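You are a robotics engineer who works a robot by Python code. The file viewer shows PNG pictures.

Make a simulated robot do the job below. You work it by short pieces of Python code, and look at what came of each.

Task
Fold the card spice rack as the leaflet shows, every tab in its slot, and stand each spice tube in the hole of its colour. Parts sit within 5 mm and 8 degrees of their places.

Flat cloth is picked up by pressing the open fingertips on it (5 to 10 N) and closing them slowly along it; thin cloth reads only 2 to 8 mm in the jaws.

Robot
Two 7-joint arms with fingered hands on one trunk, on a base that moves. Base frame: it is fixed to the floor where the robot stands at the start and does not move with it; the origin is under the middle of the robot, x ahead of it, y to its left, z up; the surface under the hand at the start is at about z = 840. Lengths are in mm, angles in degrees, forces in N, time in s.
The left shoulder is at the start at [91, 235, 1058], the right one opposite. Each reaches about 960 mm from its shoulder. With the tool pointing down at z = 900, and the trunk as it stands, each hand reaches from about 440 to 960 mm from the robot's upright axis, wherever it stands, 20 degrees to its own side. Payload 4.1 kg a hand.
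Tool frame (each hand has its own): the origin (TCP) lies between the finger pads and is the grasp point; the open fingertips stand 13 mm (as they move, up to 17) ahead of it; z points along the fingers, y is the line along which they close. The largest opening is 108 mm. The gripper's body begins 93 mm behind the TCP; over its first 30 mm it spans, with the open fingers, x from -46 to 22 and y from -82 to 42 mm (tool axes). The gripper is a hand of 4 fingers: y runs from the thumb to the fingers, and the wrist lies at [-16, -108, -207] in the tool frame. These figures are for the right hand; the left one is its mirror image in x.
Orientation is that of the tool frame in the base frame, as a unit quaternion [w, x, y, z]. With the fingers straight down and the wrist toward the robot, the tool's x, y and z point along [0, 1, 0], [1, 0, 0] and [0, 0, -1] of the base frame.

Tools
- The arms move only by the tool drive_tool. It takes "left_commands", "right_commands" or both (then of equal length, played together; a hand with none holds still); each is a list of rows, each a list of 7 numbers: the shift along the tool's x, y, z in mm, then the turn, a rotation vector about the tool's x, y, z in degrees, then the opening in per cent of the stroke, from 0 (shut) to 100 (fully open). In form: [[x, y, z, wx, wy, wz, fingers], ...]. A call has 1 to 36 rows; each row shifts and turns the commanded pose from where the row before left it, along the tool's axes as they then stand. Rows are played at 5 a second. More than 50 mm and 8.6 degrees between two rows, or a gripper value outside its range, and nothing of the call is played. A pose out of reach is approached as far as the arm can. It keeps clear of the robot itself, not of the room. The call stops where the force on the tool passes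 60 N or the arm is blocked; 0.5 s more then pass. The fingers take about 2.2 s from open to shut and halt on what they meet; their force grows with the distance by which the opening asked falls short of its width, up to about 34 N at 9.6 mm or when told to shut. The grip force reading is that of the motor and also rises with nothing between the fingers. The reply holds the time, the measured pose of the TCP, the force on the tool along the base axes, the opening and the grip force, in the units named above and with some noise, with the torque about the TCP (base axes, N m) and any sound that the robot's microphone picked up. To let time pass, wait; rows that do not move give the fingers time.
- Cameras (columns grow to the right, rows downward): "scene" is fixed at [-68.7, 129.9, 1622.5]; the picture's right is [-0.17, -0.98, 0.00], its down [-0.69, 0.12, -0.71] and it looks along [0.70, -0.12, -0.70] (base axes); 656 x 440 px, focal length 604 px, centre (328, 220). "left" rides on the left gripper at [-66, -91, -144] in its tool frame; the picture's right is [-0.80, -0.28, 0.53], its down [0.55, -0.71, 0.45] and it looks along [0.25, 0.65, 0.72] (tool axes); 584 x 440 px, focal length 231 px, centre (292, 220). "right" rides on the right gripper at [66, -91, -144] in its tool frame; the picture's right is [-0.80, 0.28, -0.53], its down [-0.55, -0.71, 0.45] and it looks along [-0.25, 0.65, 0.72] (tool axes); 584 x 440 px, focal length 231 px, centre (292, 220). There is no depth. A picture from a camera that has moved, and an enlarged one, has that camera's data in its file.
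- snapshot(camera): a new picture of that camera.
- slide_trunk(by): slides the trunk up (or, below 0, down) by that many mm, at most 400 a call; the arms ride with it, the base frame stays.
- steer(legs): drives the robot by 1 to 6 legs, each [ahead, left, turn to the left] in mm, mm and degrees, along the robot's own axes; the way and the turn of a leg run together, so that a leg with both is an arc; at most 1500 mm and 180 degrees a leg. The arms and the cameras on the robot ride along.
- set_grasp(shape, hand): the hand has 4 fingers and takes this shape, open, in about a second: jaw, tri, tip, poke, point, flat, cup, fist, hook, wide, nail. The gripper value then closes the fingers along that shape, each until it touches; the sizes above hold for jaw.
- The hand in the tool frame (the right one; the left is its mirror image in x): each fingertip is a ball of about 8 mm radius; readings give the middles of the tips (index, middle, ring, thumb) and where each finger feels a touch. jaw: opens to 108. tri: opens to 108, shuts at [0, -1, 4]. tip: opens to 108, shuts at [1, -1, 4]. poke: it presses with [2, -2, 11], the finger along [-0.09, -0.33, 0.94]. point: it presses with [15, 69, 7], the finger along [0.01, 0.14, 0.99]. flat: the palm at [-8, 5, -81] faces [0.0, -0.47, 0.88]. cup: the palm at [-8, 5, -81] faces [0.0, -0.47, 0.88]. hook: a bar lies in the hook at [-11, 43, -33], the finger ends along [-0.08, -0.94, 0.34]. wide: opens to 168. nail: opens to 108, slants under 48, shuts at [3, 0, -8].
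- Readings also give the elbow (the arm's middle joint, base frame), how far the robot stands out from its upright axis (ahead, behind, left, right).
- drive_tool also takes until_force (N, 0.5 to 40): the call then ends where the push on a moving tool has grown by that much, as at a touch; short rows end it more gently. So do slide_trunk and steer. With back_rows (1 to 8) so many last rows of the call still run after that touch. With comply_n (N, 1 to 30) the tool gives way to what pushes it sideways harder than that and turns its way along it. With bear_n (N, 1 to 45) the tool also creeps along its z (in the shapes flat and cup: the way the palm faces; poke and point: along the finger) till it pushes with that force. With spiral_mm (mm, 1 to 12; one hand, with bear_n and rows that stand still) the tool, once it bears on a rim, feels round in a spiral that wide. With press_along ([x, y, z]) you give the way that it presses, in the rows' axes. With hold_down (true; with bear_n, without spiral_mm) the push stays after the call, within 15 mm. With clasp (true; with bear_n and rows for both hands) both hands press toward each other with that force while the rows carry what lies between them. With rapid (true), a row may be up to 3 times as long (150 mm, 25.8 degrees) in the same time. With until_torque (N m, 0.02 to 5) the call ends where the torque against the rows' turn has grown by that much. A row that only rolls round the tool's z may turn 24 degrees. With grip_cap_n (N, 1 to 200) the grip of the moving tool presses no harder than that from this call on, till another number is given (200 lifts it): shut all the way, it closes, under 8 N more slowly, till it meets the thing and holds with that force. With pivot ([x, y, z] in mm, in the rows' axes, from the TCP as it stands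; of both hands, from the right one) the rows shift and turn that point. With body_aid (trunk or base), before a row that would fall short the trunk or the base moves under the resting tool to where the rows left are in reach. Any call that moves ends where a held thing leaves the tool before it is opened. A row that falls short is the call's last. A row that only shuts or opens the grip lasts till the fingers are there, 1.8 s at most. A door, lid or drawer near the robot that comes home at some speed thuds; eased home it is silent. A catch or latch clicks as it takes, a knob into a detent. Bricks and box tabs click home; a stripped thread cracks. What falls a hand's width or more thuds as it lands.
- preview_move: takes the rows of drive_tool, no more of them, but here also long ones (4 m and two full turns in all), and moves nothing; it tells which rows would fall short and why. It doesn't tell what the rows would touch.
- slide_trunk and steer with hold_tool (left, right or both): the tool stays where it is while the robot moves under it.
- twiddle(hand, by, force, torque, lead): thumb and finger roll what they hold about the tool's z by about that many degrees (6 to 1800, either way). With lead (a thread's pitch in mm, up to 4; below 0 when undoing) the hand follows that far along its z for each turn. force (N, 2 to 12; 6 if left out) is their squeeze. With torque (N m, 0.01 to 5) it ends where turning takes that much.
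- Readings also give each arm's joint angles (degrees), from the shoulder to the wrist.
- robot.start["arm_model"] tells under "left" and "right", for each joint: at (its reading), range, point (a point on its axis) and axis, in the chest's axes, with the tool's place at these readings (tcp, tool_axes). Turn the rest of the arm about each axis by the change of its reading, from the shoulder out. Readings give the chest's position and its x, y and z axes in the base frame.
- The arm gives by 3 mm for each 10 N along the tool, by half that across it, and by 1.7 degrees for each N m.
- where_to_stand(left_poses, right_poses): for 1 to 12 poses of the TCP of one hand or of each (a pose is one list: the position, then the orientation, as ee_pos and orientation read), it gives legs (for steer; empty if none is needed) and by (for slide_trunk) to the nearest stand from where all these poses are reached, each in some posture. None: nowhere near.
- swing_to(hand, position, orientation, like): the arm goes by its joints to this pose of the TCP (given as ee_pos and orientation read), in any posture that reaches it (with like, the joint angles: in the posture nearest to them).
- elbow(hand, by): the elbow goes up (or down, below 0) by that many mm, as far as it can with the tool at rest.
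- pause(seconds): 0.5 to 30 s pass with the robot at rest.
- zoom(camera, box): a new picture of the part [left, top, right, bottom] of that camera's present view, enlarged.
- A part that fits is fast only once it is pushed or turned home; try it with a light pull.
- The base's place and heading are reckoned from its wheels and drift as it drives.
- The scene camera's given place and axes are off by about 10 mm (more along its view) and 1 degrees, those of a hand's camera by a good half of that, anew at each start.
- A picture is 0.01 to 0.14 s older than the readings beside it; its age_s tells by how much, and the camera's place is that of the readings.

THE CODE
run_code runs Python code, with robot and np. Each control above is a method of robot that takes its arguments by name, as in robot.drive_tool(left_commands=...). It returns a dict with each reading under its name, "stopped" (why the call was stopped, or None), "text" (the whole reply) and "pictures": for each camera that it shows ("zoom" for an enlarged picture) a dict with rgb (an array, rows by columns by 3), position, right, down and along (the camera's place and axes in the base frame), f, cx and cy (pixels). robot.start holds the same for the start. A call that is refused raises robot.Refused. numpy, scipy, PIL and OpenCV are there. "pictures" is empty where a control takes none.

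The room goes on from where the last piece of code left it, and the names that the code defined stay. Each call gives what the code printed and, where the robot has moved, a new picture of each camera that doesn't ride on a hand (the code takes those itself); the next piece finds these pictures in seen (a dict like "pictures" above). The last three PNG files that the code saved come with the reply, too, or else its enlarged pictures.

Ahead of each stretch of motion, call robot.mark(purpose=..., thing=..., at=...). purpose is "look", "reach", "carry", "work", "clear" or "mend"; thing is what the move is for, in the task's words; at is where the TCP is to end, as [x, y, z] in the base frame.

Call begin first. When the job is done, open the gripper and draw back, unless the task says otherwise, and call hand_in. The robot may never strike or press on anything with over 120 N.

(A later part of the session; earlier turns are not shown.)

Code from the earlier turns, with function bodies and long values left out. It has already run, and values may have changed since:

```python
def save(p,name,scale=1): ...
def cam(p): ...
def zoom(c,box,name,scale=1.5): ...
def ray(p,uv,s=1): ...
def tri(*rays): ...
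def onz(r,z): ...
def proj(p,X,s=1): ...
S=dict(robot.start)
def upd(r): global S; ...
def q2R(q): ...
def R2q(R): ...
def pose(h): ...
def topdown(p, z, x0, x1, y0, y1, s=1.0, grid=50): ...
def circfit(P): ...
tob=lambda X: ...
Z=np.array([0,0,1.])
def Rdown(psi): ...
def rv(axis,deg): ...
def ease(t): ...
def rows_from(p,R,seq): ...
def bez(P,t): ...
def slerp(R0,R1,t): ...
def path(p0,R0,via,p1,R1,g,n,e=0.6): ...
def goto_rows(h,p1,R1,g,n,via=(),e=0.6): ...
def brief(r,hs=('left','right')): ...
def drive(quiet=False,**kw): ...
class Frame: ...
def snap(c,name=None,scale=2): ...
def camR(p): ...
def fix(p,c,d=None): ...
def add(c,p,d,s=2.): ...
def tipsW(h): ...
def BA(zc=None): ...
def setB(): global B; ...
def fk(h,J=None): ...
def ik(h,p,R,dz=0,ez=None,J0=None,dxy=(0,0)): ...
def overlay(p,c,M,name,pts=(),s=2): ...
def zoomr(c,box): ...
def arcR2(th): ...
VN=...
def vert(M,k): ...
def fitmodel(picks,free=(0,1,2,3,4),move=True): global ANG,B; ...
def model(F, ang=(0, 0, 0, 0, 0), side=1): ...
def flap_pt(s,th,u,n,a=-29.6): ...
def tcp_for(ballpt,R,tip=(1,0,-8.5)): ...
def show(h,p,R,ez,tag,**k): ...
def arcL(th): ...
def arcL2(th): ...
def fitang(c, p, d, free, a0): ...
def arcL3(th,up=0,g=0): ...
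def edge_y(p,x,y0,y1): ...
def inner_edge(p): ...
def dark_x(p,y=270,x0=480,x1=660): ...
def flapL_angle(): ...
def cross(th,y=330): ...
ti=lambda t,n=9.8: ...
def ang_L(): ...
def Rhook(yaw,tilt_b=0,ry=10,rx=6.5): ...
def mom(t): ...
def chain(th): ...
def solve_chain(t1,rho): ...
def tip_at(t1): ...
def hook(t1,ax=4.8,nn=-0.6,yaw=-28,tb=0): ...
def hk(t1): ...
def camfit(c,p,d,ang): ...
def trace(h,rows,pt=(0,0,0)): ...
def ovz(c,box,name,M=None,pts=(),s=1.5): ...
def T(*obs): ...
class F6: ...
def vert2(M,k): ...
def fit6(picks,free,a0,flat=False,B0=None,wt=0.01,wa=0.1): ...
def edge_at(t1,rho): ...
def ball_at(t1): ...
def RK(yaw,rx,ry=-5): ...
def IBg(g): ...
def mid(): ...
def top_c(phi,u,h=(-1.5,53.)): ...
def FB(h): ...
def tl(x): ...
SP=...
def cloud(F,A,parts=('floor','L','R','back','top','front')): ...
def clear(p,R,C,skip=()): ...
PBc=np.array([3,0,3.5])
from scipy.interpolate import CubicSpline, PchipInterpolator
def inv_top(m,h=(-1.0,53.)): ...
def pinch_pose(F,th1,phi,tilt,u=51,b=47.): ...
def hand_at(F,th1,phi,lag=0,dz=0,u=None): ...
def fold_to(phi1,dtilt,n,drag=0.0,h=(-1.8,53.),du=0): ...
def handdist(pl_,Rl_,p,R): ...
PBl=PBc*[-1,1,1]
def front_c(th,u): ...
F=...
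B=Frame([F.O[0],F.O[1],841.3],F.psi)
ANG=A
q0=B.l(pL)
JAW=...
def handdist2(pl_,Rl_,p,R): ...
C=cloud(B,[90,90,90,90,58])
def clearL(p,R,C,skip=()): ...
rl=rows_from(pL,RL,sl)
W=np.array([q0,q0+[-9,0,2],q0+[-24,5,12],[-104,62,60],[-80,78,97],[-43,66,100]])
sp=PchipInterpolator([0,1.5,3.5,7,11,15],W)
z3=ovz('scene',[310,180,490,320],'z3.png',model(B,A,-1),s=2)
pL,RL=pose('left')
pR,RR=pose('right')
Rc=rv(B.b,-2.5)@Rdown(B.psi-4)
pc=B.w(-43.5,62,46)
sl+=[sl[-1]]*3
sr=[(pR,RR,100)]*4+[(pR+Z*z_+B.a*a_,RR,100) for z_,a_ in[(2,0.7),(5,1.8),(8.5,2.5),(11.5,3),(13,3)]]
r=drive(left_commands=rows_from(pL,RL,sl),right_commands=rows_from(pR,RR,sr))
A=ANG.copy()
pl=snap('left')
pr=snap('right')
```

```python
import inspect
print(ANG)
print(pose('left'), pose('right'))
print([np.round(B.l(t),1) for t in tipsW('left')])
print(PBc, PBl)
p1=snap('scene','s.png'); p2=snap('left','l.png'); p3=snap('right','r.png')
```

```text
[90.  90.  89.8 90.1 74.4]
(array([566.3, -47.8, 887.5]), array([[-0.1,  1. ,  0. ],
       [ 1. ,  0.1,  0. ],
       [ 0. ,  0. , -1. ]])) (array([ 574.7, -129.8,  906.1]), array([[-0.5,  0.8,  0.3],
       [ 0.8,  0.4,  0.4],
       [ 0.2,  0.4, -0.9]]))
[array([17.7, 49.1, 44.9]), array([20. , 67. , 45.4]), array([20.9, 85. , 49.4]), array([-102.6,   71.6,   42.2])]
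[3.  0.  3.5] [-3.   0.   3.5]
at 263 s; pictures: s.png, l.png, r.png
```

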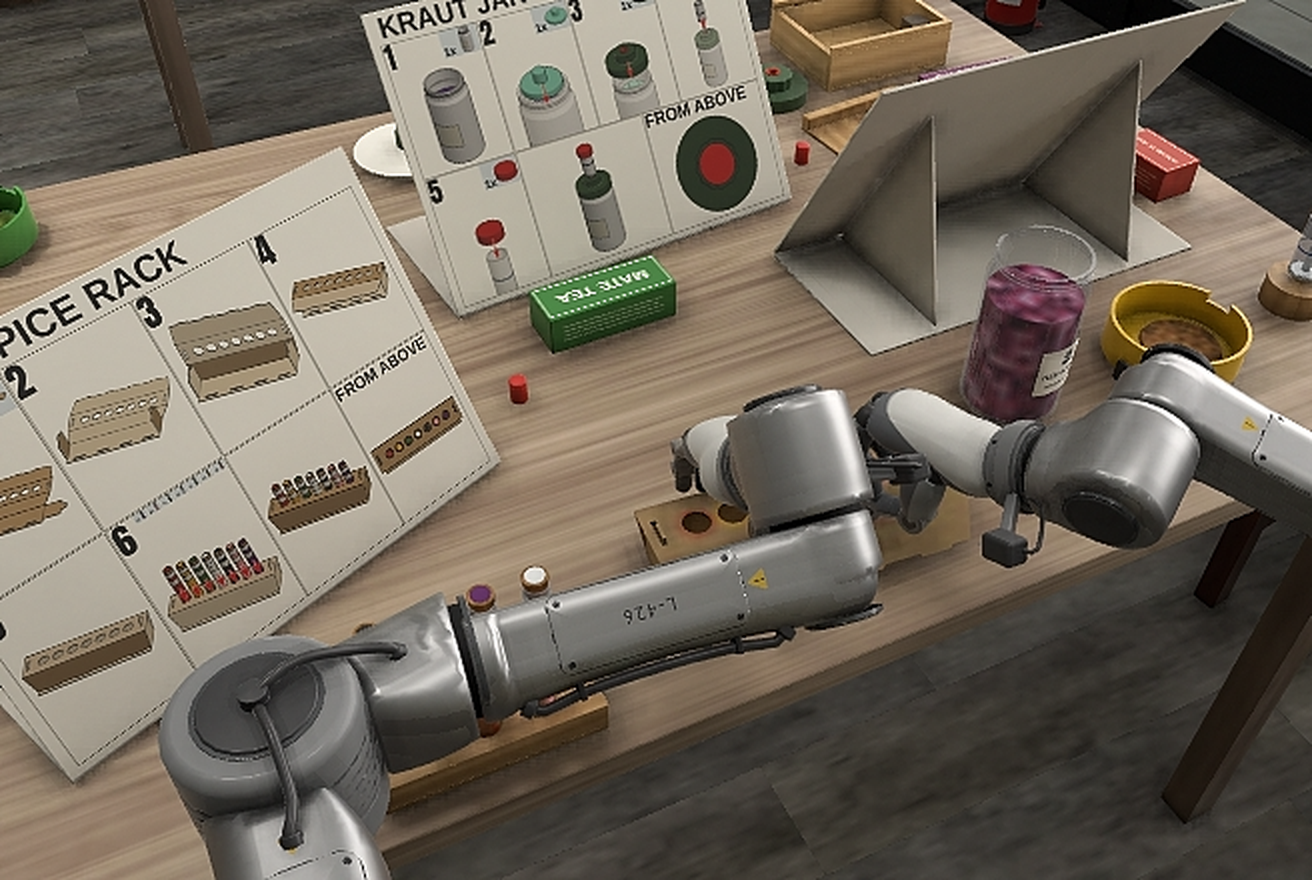

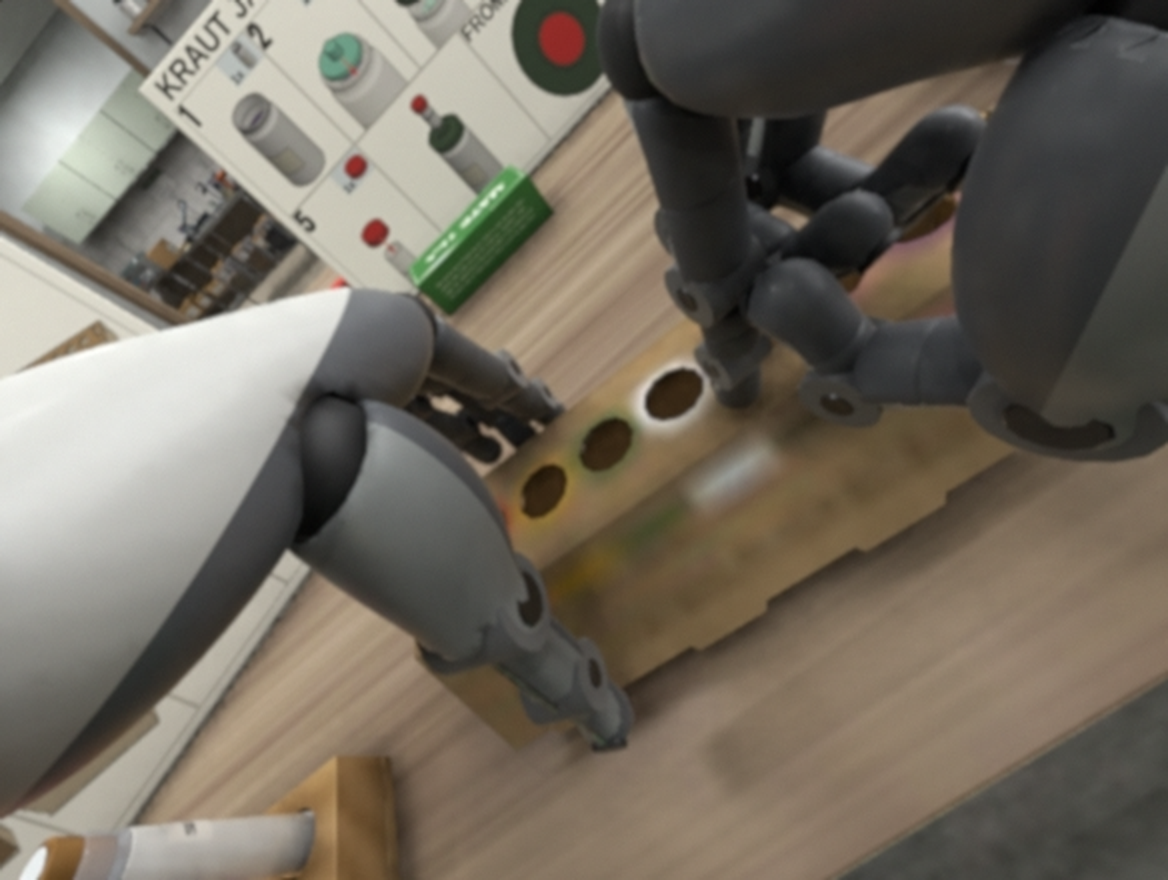

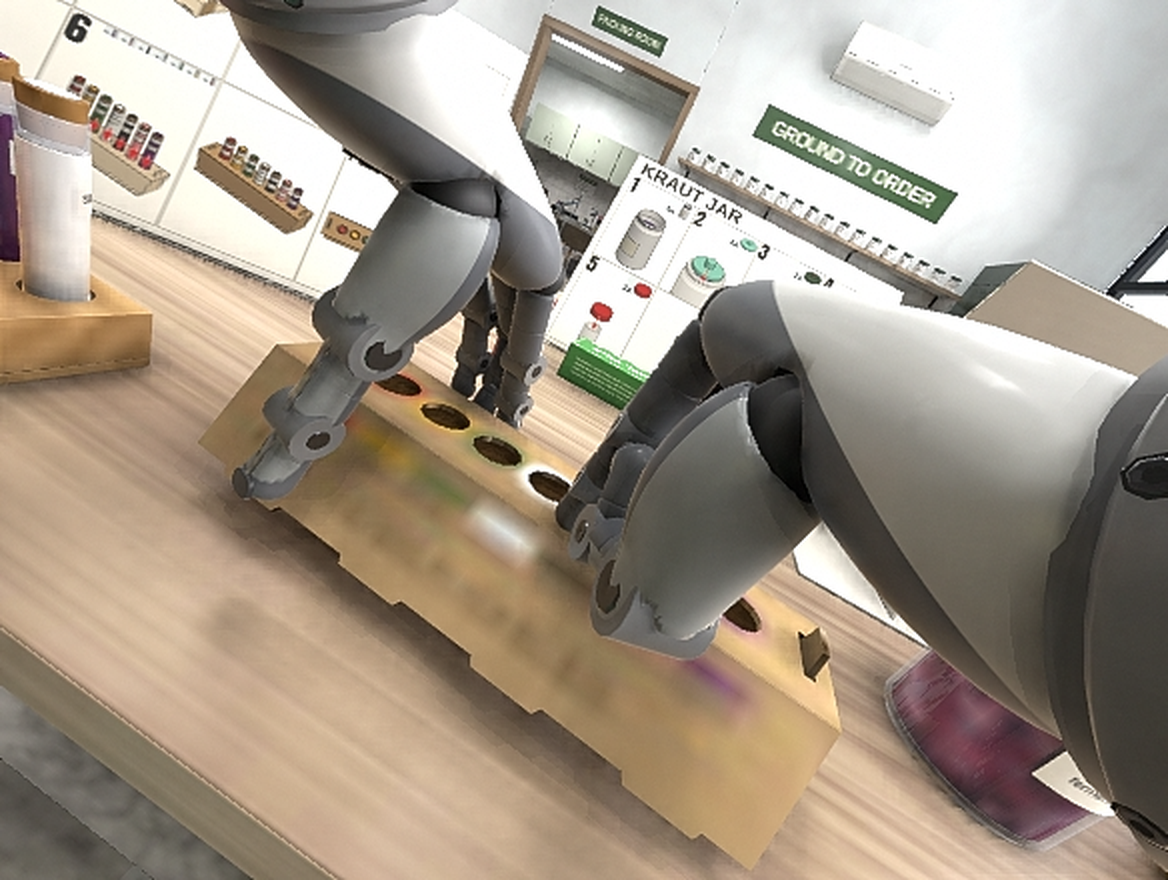

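```python
pL,RL=pose('left'); pR,RR=pose('right')
print(S['right_opening'] if 'right_opening' in S else [k for k in S if k.startswith('right')])
print([k for k in S])
```

```text
['right_ee_pos', 'right_orientation', 'right_ft_force', 'right_wrist_torque', 'right_width', 'right_grip_force', 'right_shape', 'right_fingertips', 'right_joint angles', 'right_elbow', "right joints allow a turn about the tool's z of", 'right_mean force', 'right_touch', 'right_still pressing with']
['stopped', 'text', 'time_s', 'left_ee_pos', 'left_orientation', 'left_ft_force', 'left_wrist_torque', 'left_width', 'left_grip_force', 'left_shape', 'left_fingertips', 'left_joint angles', 'left_elbow', 'right_ee_pos', 'right_orientation', 'right_ft_force', 'right_wrist_torque', 'right_width', 'right_grip_force', 'right_shape', 'right_fingertips', 'right_joint angles', 'right_elbow', 'trunk travel left (down, up)', 'robot x, y, heading', 'stands out', 'chest position', 'chest axes', 'pictures', 'arm_model', "left joints allow a turn about the tool's z of", "right joints allow a turn about the tool's z of", 'taken', 'left_mean force', 'left_still pressing with', 'left_touch', 'right_mean force', 'the left forearm leant on something, up to 18 N', 'right_touch', 'stopped in row 4 (right hand)', 'right_still pressing with']
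at 263 s; pictures: none, as the robot has not moved
```

```python
print(S['right_width'],S['left_width'])
gR=float(np.clip(S['right_width']/108*100,0,100))
print(S['text'][:1500])
```

```text
0.0 106.8
taken
at 263 s; pictures: none, as the robot has not moved
```

```python
pL,RL=pose('left'); pR,RR=pose('right')
robot.mark(purpose='work',thing='front of the spice rack',at=list(map(float,pL+8*B.a)))
da=[0,0,2.5,5.5,8,8,8,8]
dz=[3,5,5,5,5,5,5,5]
rl=rows_from(pL,RL,[(pL+B.a*d,RL,0) for d in da])
rr=rows_from(pR,RR,[(pR+Z*d,RR,0) for d in dz])
r=drive(left_commands=rl,right_commands=rr,grip_cap_n=12)
print([np.round(B.l(t),1) for t in tipsW('left')]); p,R=pose('right'); print(B.l(p+R@PBc)); print(FB('left'),FB('right'))
p2=snap('left','l.png'); p3=snap('right','r.png')
```

```text
t 265.8 stopped: None
  left [574.0, -45.9, 888.1] [0.013, 0.664, 0.747, 0.019] F [0.4, -0.3, -0.2] T [0.02, 0.01, 0.03] w 67.1 g 12.1 tips [[-7.4, 41.9, 4.6], [9.9, 39.1, 3.4], [26.6, 39.1, -0.3], [4.0, -39.6, 2.7]] J [79.4, 34.5, -69.7, 99.9, 45.9, -89.2, 86.4]
  right [574.5, -130.6, 910.8] [0.02, 0.482, 0.842, 0.243] F [0.6, 0.8, 0.0] T [0.0, -0.03, 0.01] w 0.0 g 0.0 tips [[2.7, -0.9, 2.8], [-9.1, -3.6, -50.9], [-27.1, -8.2, -60.3], [5.4, -4.3, -43.6]] J [63.1, 52.9, -49.7, 92.8, -114.2, 38.2, -151.6]
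  > left_mean force [-0.2, 0.07, 0.41]
  > left_touch [[-9.3, 34.3, 5.7], [9.6, 32.8, 4.5], [27.2, 32.0, -0.3], [5.0, -34.3, 5.7]]
  > right_mean force [0.23, -0.07, 0.06]
  > left joints allow a turn about the tool's z of [140.0, -110.0]
  > right joints allow a turn about the tool's z of [40.0, -10.0]
[array([ 7. , 51.2, 44.1]), array([ 5.4, 68.7, 45.2]), array([ 6.4, 85.3, 49. ]), array([-73.5,  68.4,  42.3])]
[-49.7 -17.9  67. ]
[-0.2  0.1  0.4] [ 0.2 -0.1  0.1]
at 266 s; pictures: scene, l.png, r.png
```

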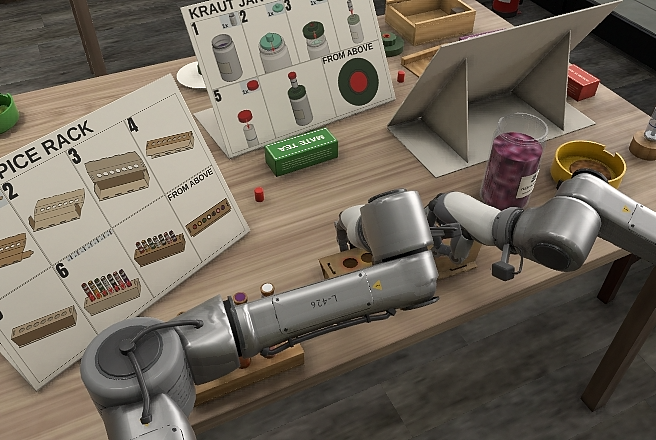

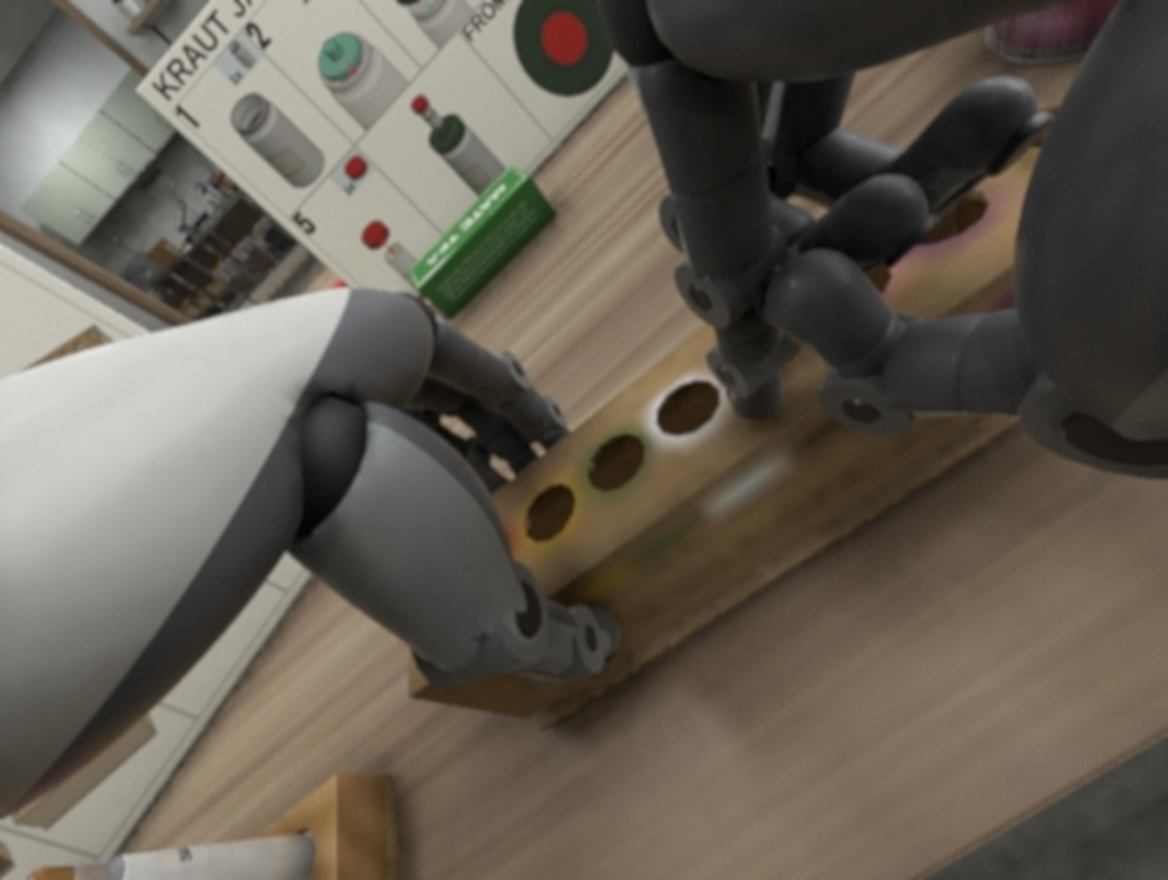

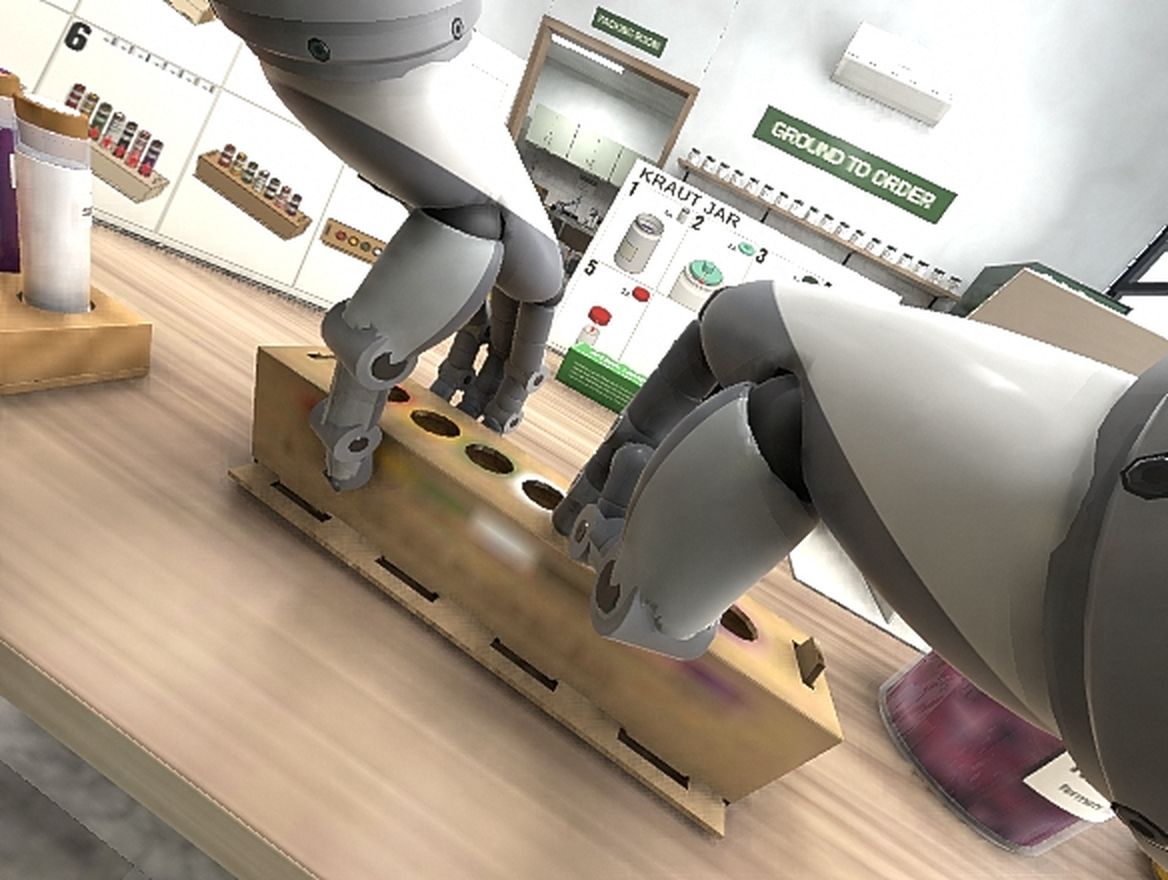

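```python
z1=ovz('right',[105,205,235,305],'a.png',s=2)
z2=ovz('right',[240,310,380,425],'b.png',s=2)
z3=ovz('scene',[300,215,500,315],'c.png',s=2)
```

```text
at 266 s; pictures: a.png, b.png, c.png
```

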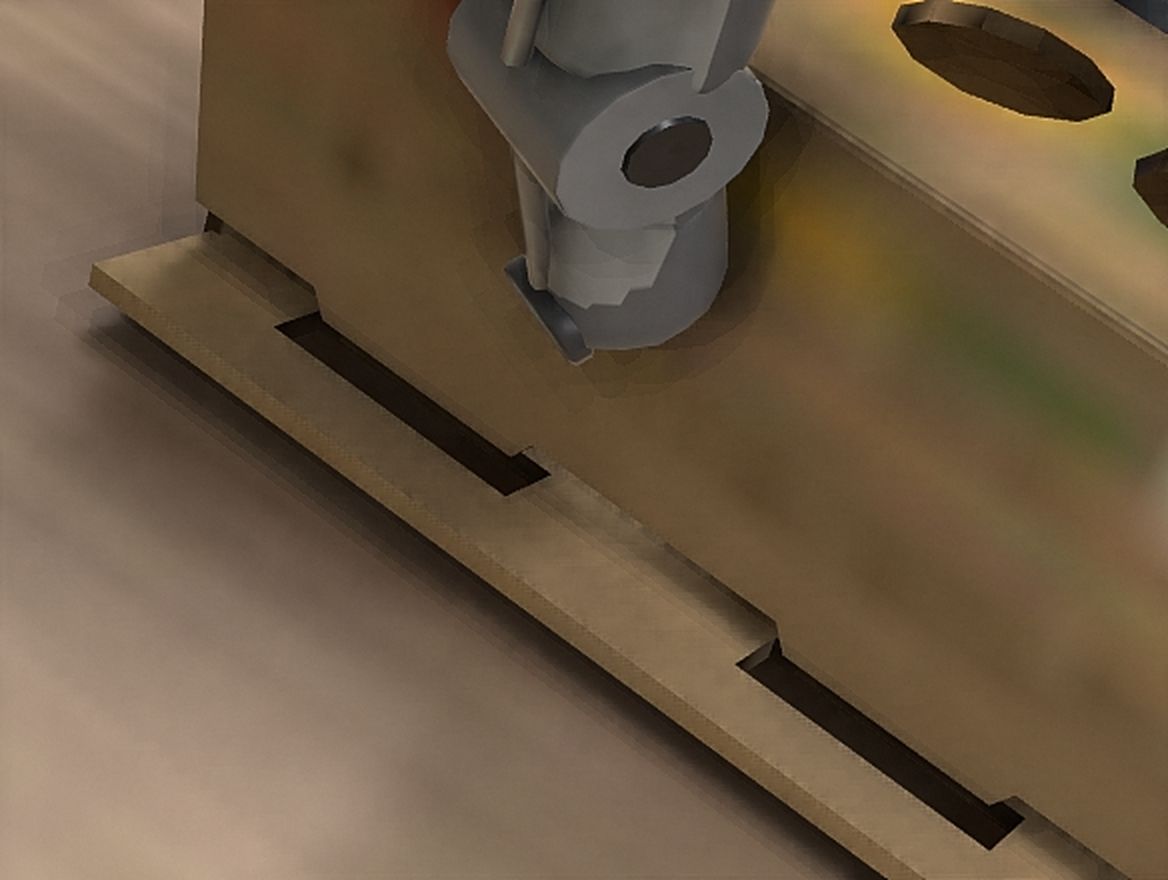

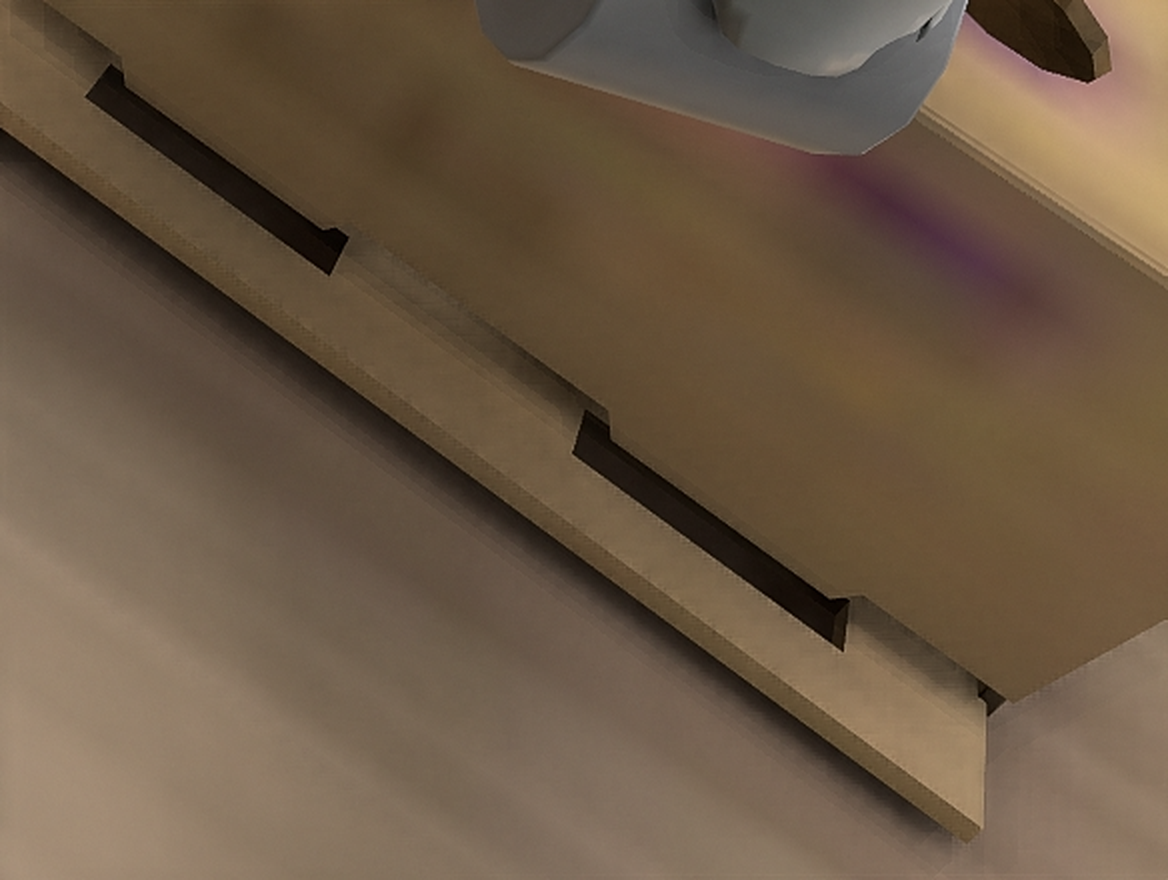

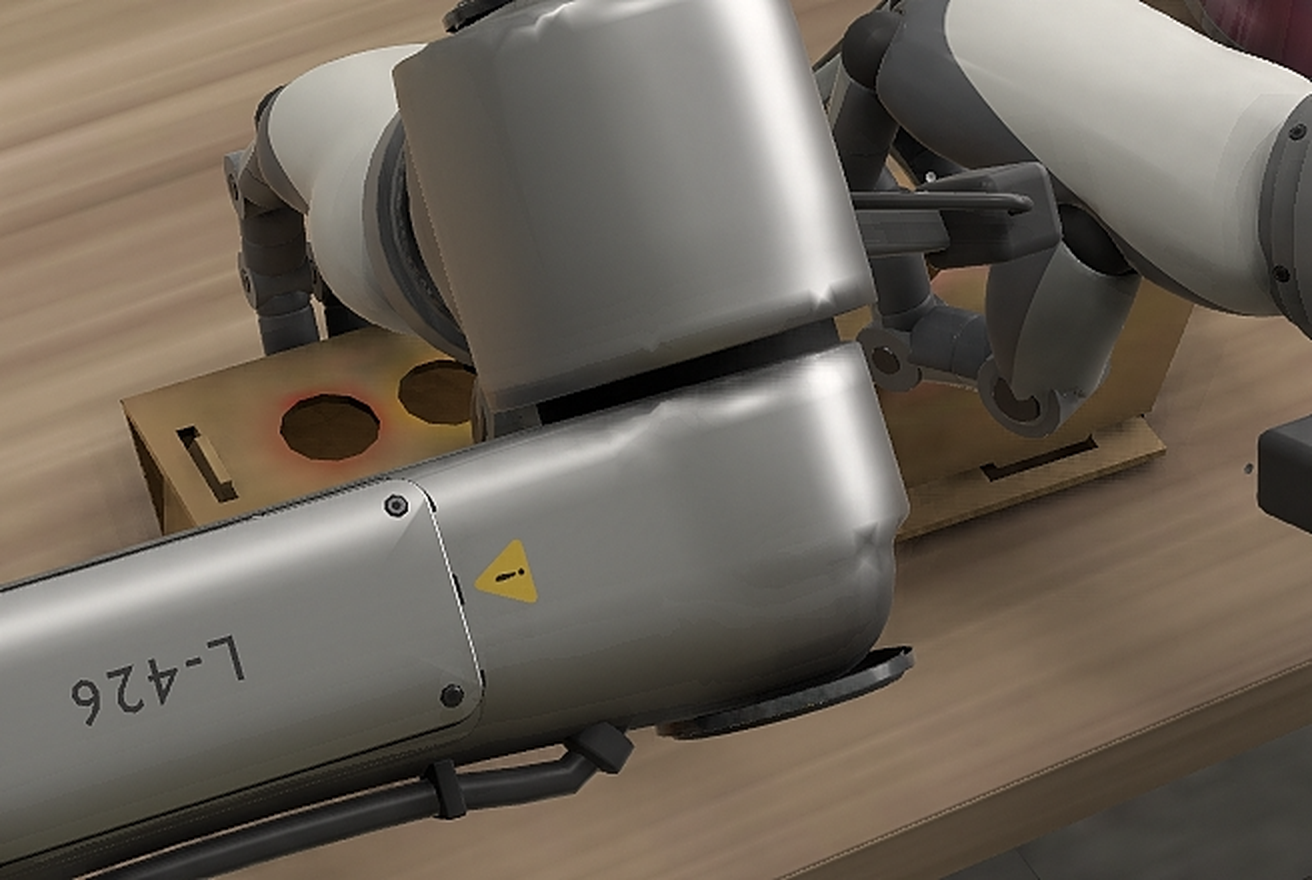

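```python
print(VN)
```

```text
{'BL': ('floor', 0), 'FL': ('floor', 1), 'FR': ('floor', 2), 'BR': ('floor', 3), 'BTl': ('back', 1), 'BTr': ('back', 2), 'TFl': ('top', 1), 'TFr': ('top', 2), 'FEl': ('front', 1), 'FEr': ('front', 2), 'Lhf': ('L', 0), 'Lof': ('L', 1), 'Ltbf': ('L', 2), 'Lttf': ('L', 3), 'Lttn': ('L', 4), 'Ltbn': ('L', 5), 'Lon': ('L', 6), 'Lhn': ('L', 7), 'Rhf': ('R', 0), 'Rof': ('R', 1), 'Rtbf': ('R', 2), 'Rttf': ('R', 3), 'Rttn': ('R', 4), 'Rtbn': ('R', 5), 'Ron': ('R', 6), 'Rhn': ('R', 7), 's00': ('fs0', 0), 's01': ('fs0', 1), 's02': ('fs0', 2), 's03': ('fs0', 3), 's10': ('fs1', 0), 's11': ('fs1', 1), 's12': ('fs1', 2), 's13': ('fs1', 3), 's20': ('fs2', 0), 's21': ('fs2', 1), 's22': ('fs2', 2), 's23': ('fs2', 3), 's30': ('fs3', 0), 's31': ('fs3', 1), 's32': ('fs3', 2), 's33': ('fs3', 3)}
at 266 s; pictures: none, as the robot has not moved
```

```python
picks=[('right',z1,{'FL':(92,267),'s01':(275,327),'s02':(507,495),'s03':(551,474),'s11':(737,663),'s12':(990,850),'s13':(1024,817),'oFEl':(197,200)}),
('right',z2,{'s21':(86,96),'s22':(331,274),'s23':(349,238),'s20':(110,65),'s31':(572,452),'s32':(843,651),'s33':(849,599),'s30':(587,411),'FR':(984,828),'oFEr':(1015,703)}),
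('right',p3,{'oTFl':(258,347),'oTFr':(842,740)}),
('scene',z3,{'oBTl':(121,400),'FR':(1165,449),'s31':(989,479),'s32':(1099,446),'oH0':(329,427)})]
F,A=fit6(picks,[2,3,4],[90,90,90,87,92])
Mo=model(F,A,-1); Mi=model(F,A,1)
for k in ['FL','FR','BL','BR']: print(k,B.l(vert(Mi,k)))
for k in ['FEl','FEr','TFl','TFr']: print(k,F.l(vert(Mo,k)) if hasattr(F,'l') else None, B.l(vert(Mo,k)))
```

```text
O [ 611.5 -101.5  841.9] psi,pitch,roll [12.1 -3.1 -0.1] ang [90.  90.  91.2 84.7 96.6] res [ 0.9 -0.1 -0.1 -0.1 -0.4  0.  -0.5  0.1 -0.5  0.1 -0.5 -0.  -0.5  0.3  0.3  0.1 -0.4  0.2 -0.5  0.4 -0.5  0.4 -0.3  0.3 -0.1  0.6 -0.1  0.7 -0.1  1.2 -0.4  0.5 -0.9
  0.2 -0.6  0.2 -0.1 -0.3  0.6  0.5 -0.5 -0.3 -0.7 -3.1 -0.3 -2.2 -0.8 -2.6 -0.3 -0.6]
FL [-80.2 123.6   6.2]
FR [ -74.6 -126.9    6.7]
BL [-10.8 125.5   2.4]
BR [  -5.1 -125.7    2.8]
FEl [-60.1 125.4   7.3] [-70.5 123.9  11. ]
FEr [ -60.1 -125.4    7.3] [ -64.8 -126.8   11.4]
TFl [-60.8 135.3  58.7] [-68.5 134.   62.3]
TFr [ -60.8 -135.3   58.7] [ -62.4 -136.6   62.8]
at 266 s; pictures: none, as the robot has not moved
```

```python
pR,RR=pose('right')
robot.mark(purpose='work',thing='top of the spice rack (press the front tabs into their slots)',at=list(map(float,pR-3*B.a-9*Z)))
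rr=rows_from(pR,RR,[(pR-3*B.a,RR,0)]*7)
r=drive(right_commands=rr,bear_n=14,press_along=list(map(float,RR.T@(-Z))),hold_down=True)
print([np.round(B.l(t),1) for t in tipsW('left')]); p,R=pose('right'); print(B.l(p+R@PBc)); print(FB('left'),FB('right'),S['left_width'],S['left_ft_force'])
z1=ovz('right',[105,195,235,295],'a.png',s=2)
z2=ovz('right',[240,300,380,415],'b.png',s=2)
p3=snap('right','r.png')
```

```text
t 268.2 stopped: None
  right [569.9, -132.1, 904.3] [0.022, 0.482, 0.841, 0.246] F [-0.4, -0.3, 13.3] T [0.01, -0.08, -0.02] w 0.0 g 0.0 tips [[1.9, 0.7, 2.8], [-9.1, -3.6, -50.9], [-27.1, -8.2, -60.3], [5.4, -4.3, -43.6]] J [62.1, 53.0, -49.7, 93.6, -115.5, 37.3, -150.8]
  > left_mean force [0.34, 0.13, -0.03]
  > left_touch [[-8.5, 32.0, 4.1], [9.0, 30.7, 4.5], [25.5, 29.1, -1.3], [3.9, -32.1, 3.2]]
  > right_mean force [-1.13, 0.06, 10.75]
  > right_still pressing with 14
  > right_touch [[-2.5, 2.1, 10.4], None, None, None]
  > right joints allow a turn about the tool's z of [50.0, -10.0]
  > heard click, click, click, click
[array([ 4.1, 50.3, 40.9]), array([ 2.8, 68.5, 42.7]), array([ 2.9, 85.9, 47.2]), array([-70.7,  67.8,  40.7])]
[-54.5 -18.5  60.5]
[ 0.4  0.1 -0. ] [-1.1  0.3 10.8] 57.7 [-0.2, 0.0, 0.1]
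at 268 s; pictures: scene, a.png, b.png, r.png
```

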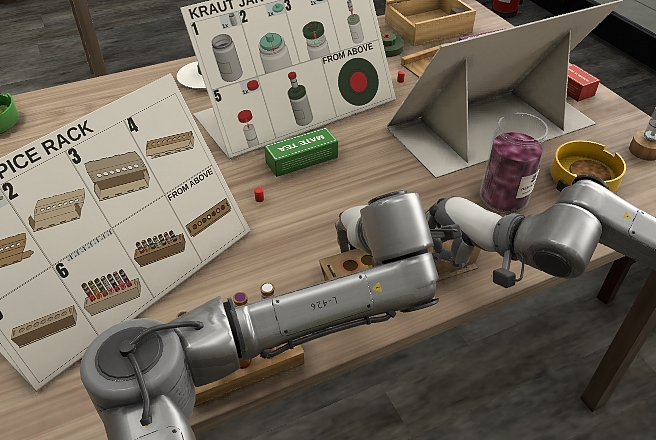

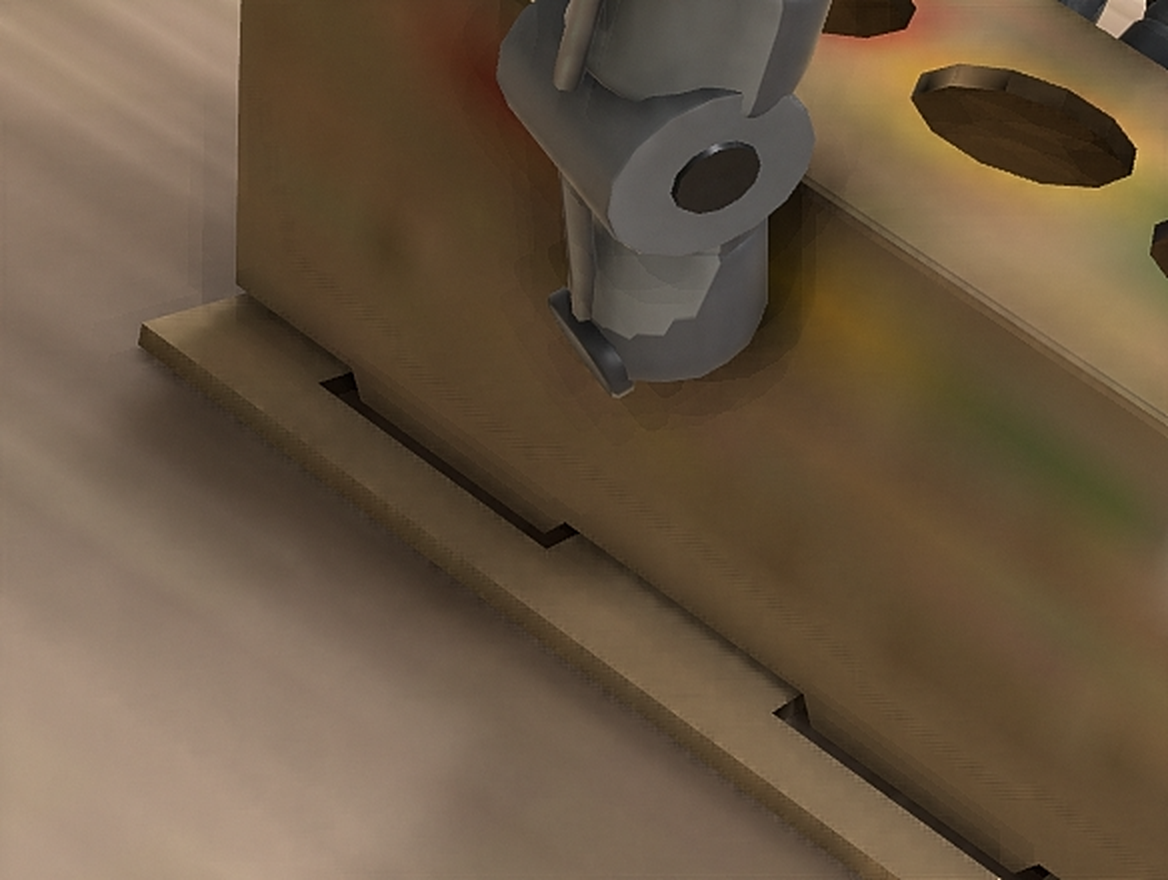

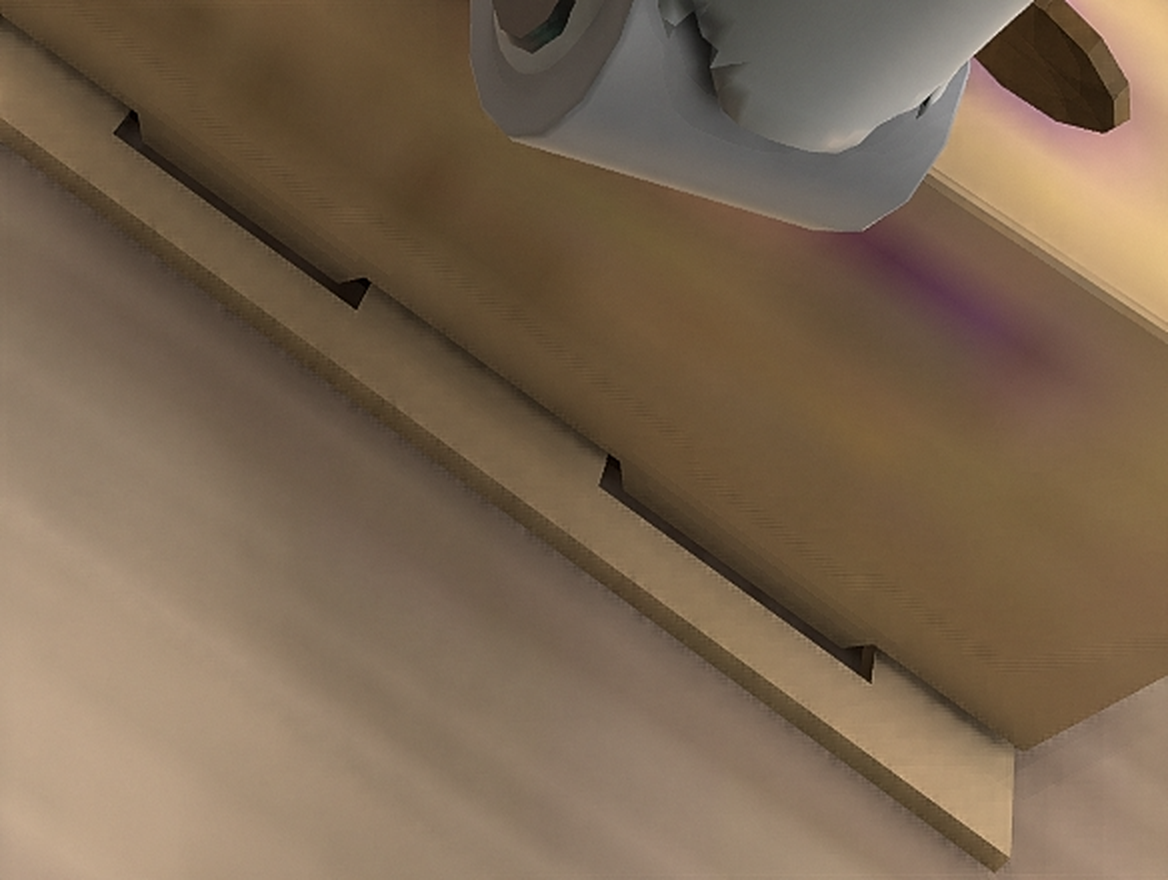

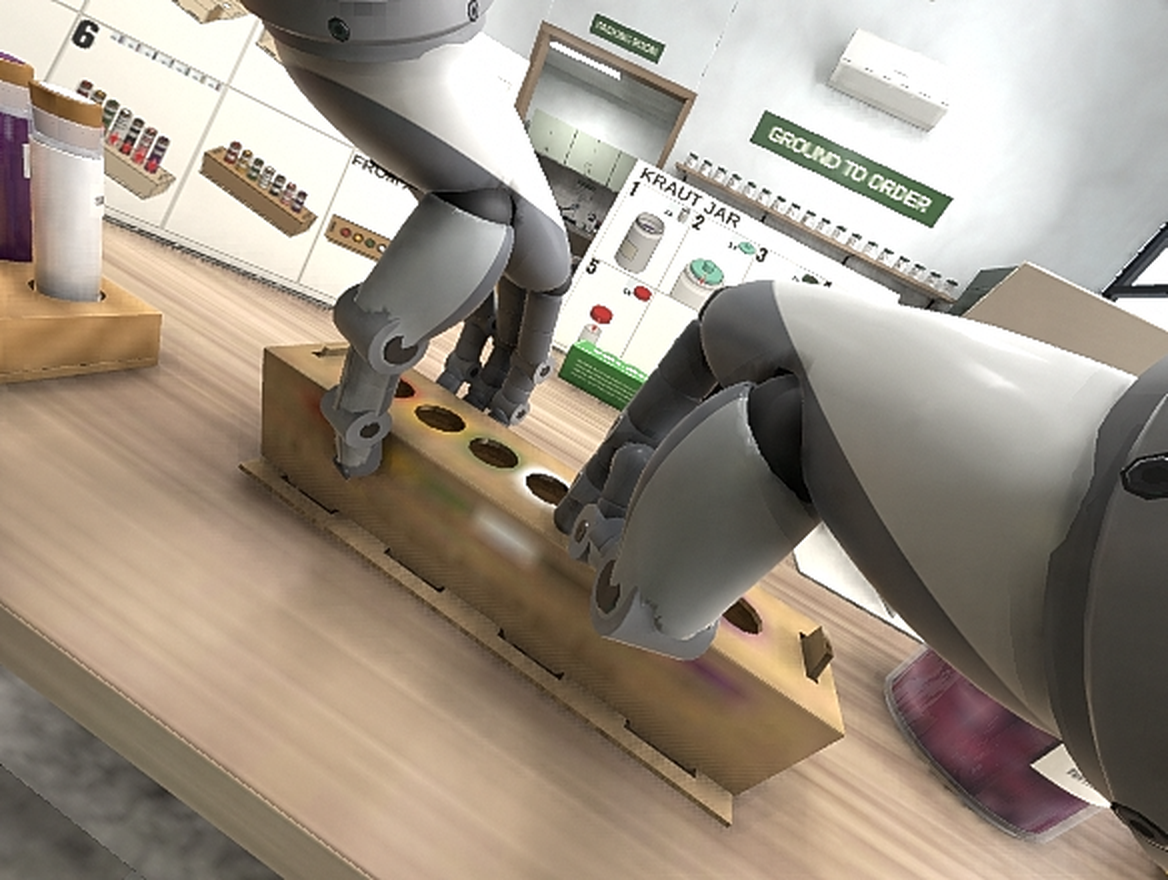

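```python
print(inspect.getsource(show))
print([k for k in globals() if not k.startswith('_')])
print(type(SP), SP.keys() if isinstance(SP,dict) else np.shape(SP))
print(S['chest position'],S['chest axes'],S['left_joint angles'],S['left_elbow'],S['right_elbow'])
z=ovz('scene',[60,240,200,335],'a.png',s=2)
```

```text
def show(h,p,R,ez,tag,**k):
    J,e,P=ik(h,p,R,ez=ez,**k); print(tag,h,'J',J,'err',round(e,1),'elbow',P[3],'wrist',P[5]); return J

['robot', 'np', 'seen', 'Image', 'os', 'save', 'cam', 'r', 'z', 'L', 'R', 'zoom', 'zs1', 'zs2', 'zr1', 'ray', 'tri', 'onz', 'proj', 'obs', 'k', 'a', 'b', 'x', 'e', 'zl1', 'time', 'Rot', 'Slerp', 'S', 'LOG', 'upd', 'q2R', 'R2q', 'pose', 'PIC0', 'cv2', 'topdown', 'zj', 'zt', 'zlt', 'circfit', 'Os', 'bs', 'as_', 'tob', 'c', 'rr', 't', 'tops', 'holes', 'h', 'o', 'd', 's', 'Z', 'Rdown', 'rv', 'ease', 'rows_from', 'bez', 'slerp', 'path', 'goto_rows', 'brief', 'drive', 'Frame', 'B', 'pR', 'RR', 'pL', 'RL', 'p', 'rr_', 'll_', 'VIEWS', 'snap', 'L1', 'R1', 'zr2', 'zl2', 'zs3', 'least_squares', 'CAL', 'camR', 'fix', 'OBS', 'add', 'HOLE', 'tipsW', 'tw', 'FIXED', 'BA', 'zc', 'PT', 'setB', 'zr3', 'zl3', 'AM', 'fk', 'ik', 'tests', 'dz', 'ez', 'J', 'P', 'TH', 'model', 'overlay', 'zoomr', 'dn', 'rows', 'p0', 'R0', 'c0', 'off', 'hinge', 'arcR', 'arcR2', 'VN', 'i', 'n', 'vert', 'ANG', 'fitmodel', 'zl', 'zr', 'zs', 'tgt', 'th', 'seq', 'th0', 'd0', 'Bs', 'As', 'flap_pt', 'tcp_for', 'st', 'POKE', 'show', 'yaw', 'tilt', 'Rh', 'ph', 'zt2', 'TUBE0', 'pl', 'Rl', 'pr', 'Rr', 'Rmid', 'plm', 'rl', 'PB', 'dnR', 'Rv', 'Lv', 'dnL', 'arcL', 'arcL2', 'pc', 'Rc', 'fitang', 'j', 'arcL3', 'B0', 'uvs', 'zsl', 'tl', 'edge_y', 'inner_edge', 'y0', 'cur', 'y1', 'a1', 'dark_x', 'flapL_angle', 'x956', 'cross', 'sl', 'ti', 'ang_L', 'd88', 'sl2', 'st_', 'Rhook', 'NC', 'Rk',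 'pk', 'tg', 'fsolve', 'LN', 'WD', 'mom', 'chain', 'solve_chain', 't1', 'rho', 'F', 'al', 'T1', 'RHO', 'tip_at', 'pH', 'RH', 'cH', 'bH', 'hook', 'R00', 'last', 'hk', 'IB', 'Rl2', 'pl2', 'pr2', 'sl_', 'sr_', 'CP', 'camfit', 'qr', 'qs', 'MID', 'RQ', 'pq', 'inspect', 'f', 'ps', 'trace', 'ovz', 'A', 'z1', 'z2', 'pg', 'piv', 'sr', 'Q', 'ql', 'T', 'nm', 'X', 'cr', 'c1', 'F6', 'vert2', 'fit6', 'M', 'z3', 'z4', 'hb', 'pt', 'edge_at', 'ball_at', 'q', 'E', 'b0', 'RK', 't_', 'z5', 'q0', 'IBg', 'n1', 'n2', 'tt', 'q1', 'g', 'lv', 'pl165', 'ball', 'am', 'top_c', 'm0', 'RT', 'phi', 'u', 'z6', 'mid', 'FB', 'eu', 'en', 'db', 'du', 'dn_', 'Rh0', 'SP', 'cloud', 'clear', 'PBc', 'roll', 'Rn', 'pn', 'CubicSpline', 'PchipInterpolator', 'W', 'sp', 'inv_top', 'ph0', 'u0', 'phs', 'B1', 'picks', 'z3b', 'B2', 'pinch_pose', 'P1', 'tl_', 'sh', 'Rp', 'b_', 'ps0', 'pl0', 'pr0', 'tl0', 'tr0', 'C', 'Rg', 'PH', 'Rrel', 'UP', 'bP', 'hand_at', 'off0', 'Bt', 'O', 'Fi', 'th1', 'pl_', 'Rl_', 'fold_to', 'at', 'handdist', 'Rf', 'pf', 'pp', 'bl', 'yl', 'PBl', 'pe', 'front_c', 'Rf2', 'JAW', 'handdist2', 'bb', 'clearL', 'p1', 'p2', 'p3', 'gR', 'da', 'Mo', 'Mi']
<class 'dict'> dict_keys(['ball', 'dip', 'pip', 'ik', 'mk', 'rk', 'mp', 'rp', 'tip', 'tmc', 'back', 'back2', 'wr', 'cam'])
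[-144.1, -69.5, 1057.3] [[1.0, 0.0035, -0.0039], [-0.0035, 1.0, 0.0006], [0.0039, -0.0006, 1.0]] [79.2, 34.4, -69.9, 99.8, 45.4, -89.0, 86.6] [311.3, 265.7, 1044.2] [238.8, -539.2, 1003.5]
at 268 s; pictures: a.png
```

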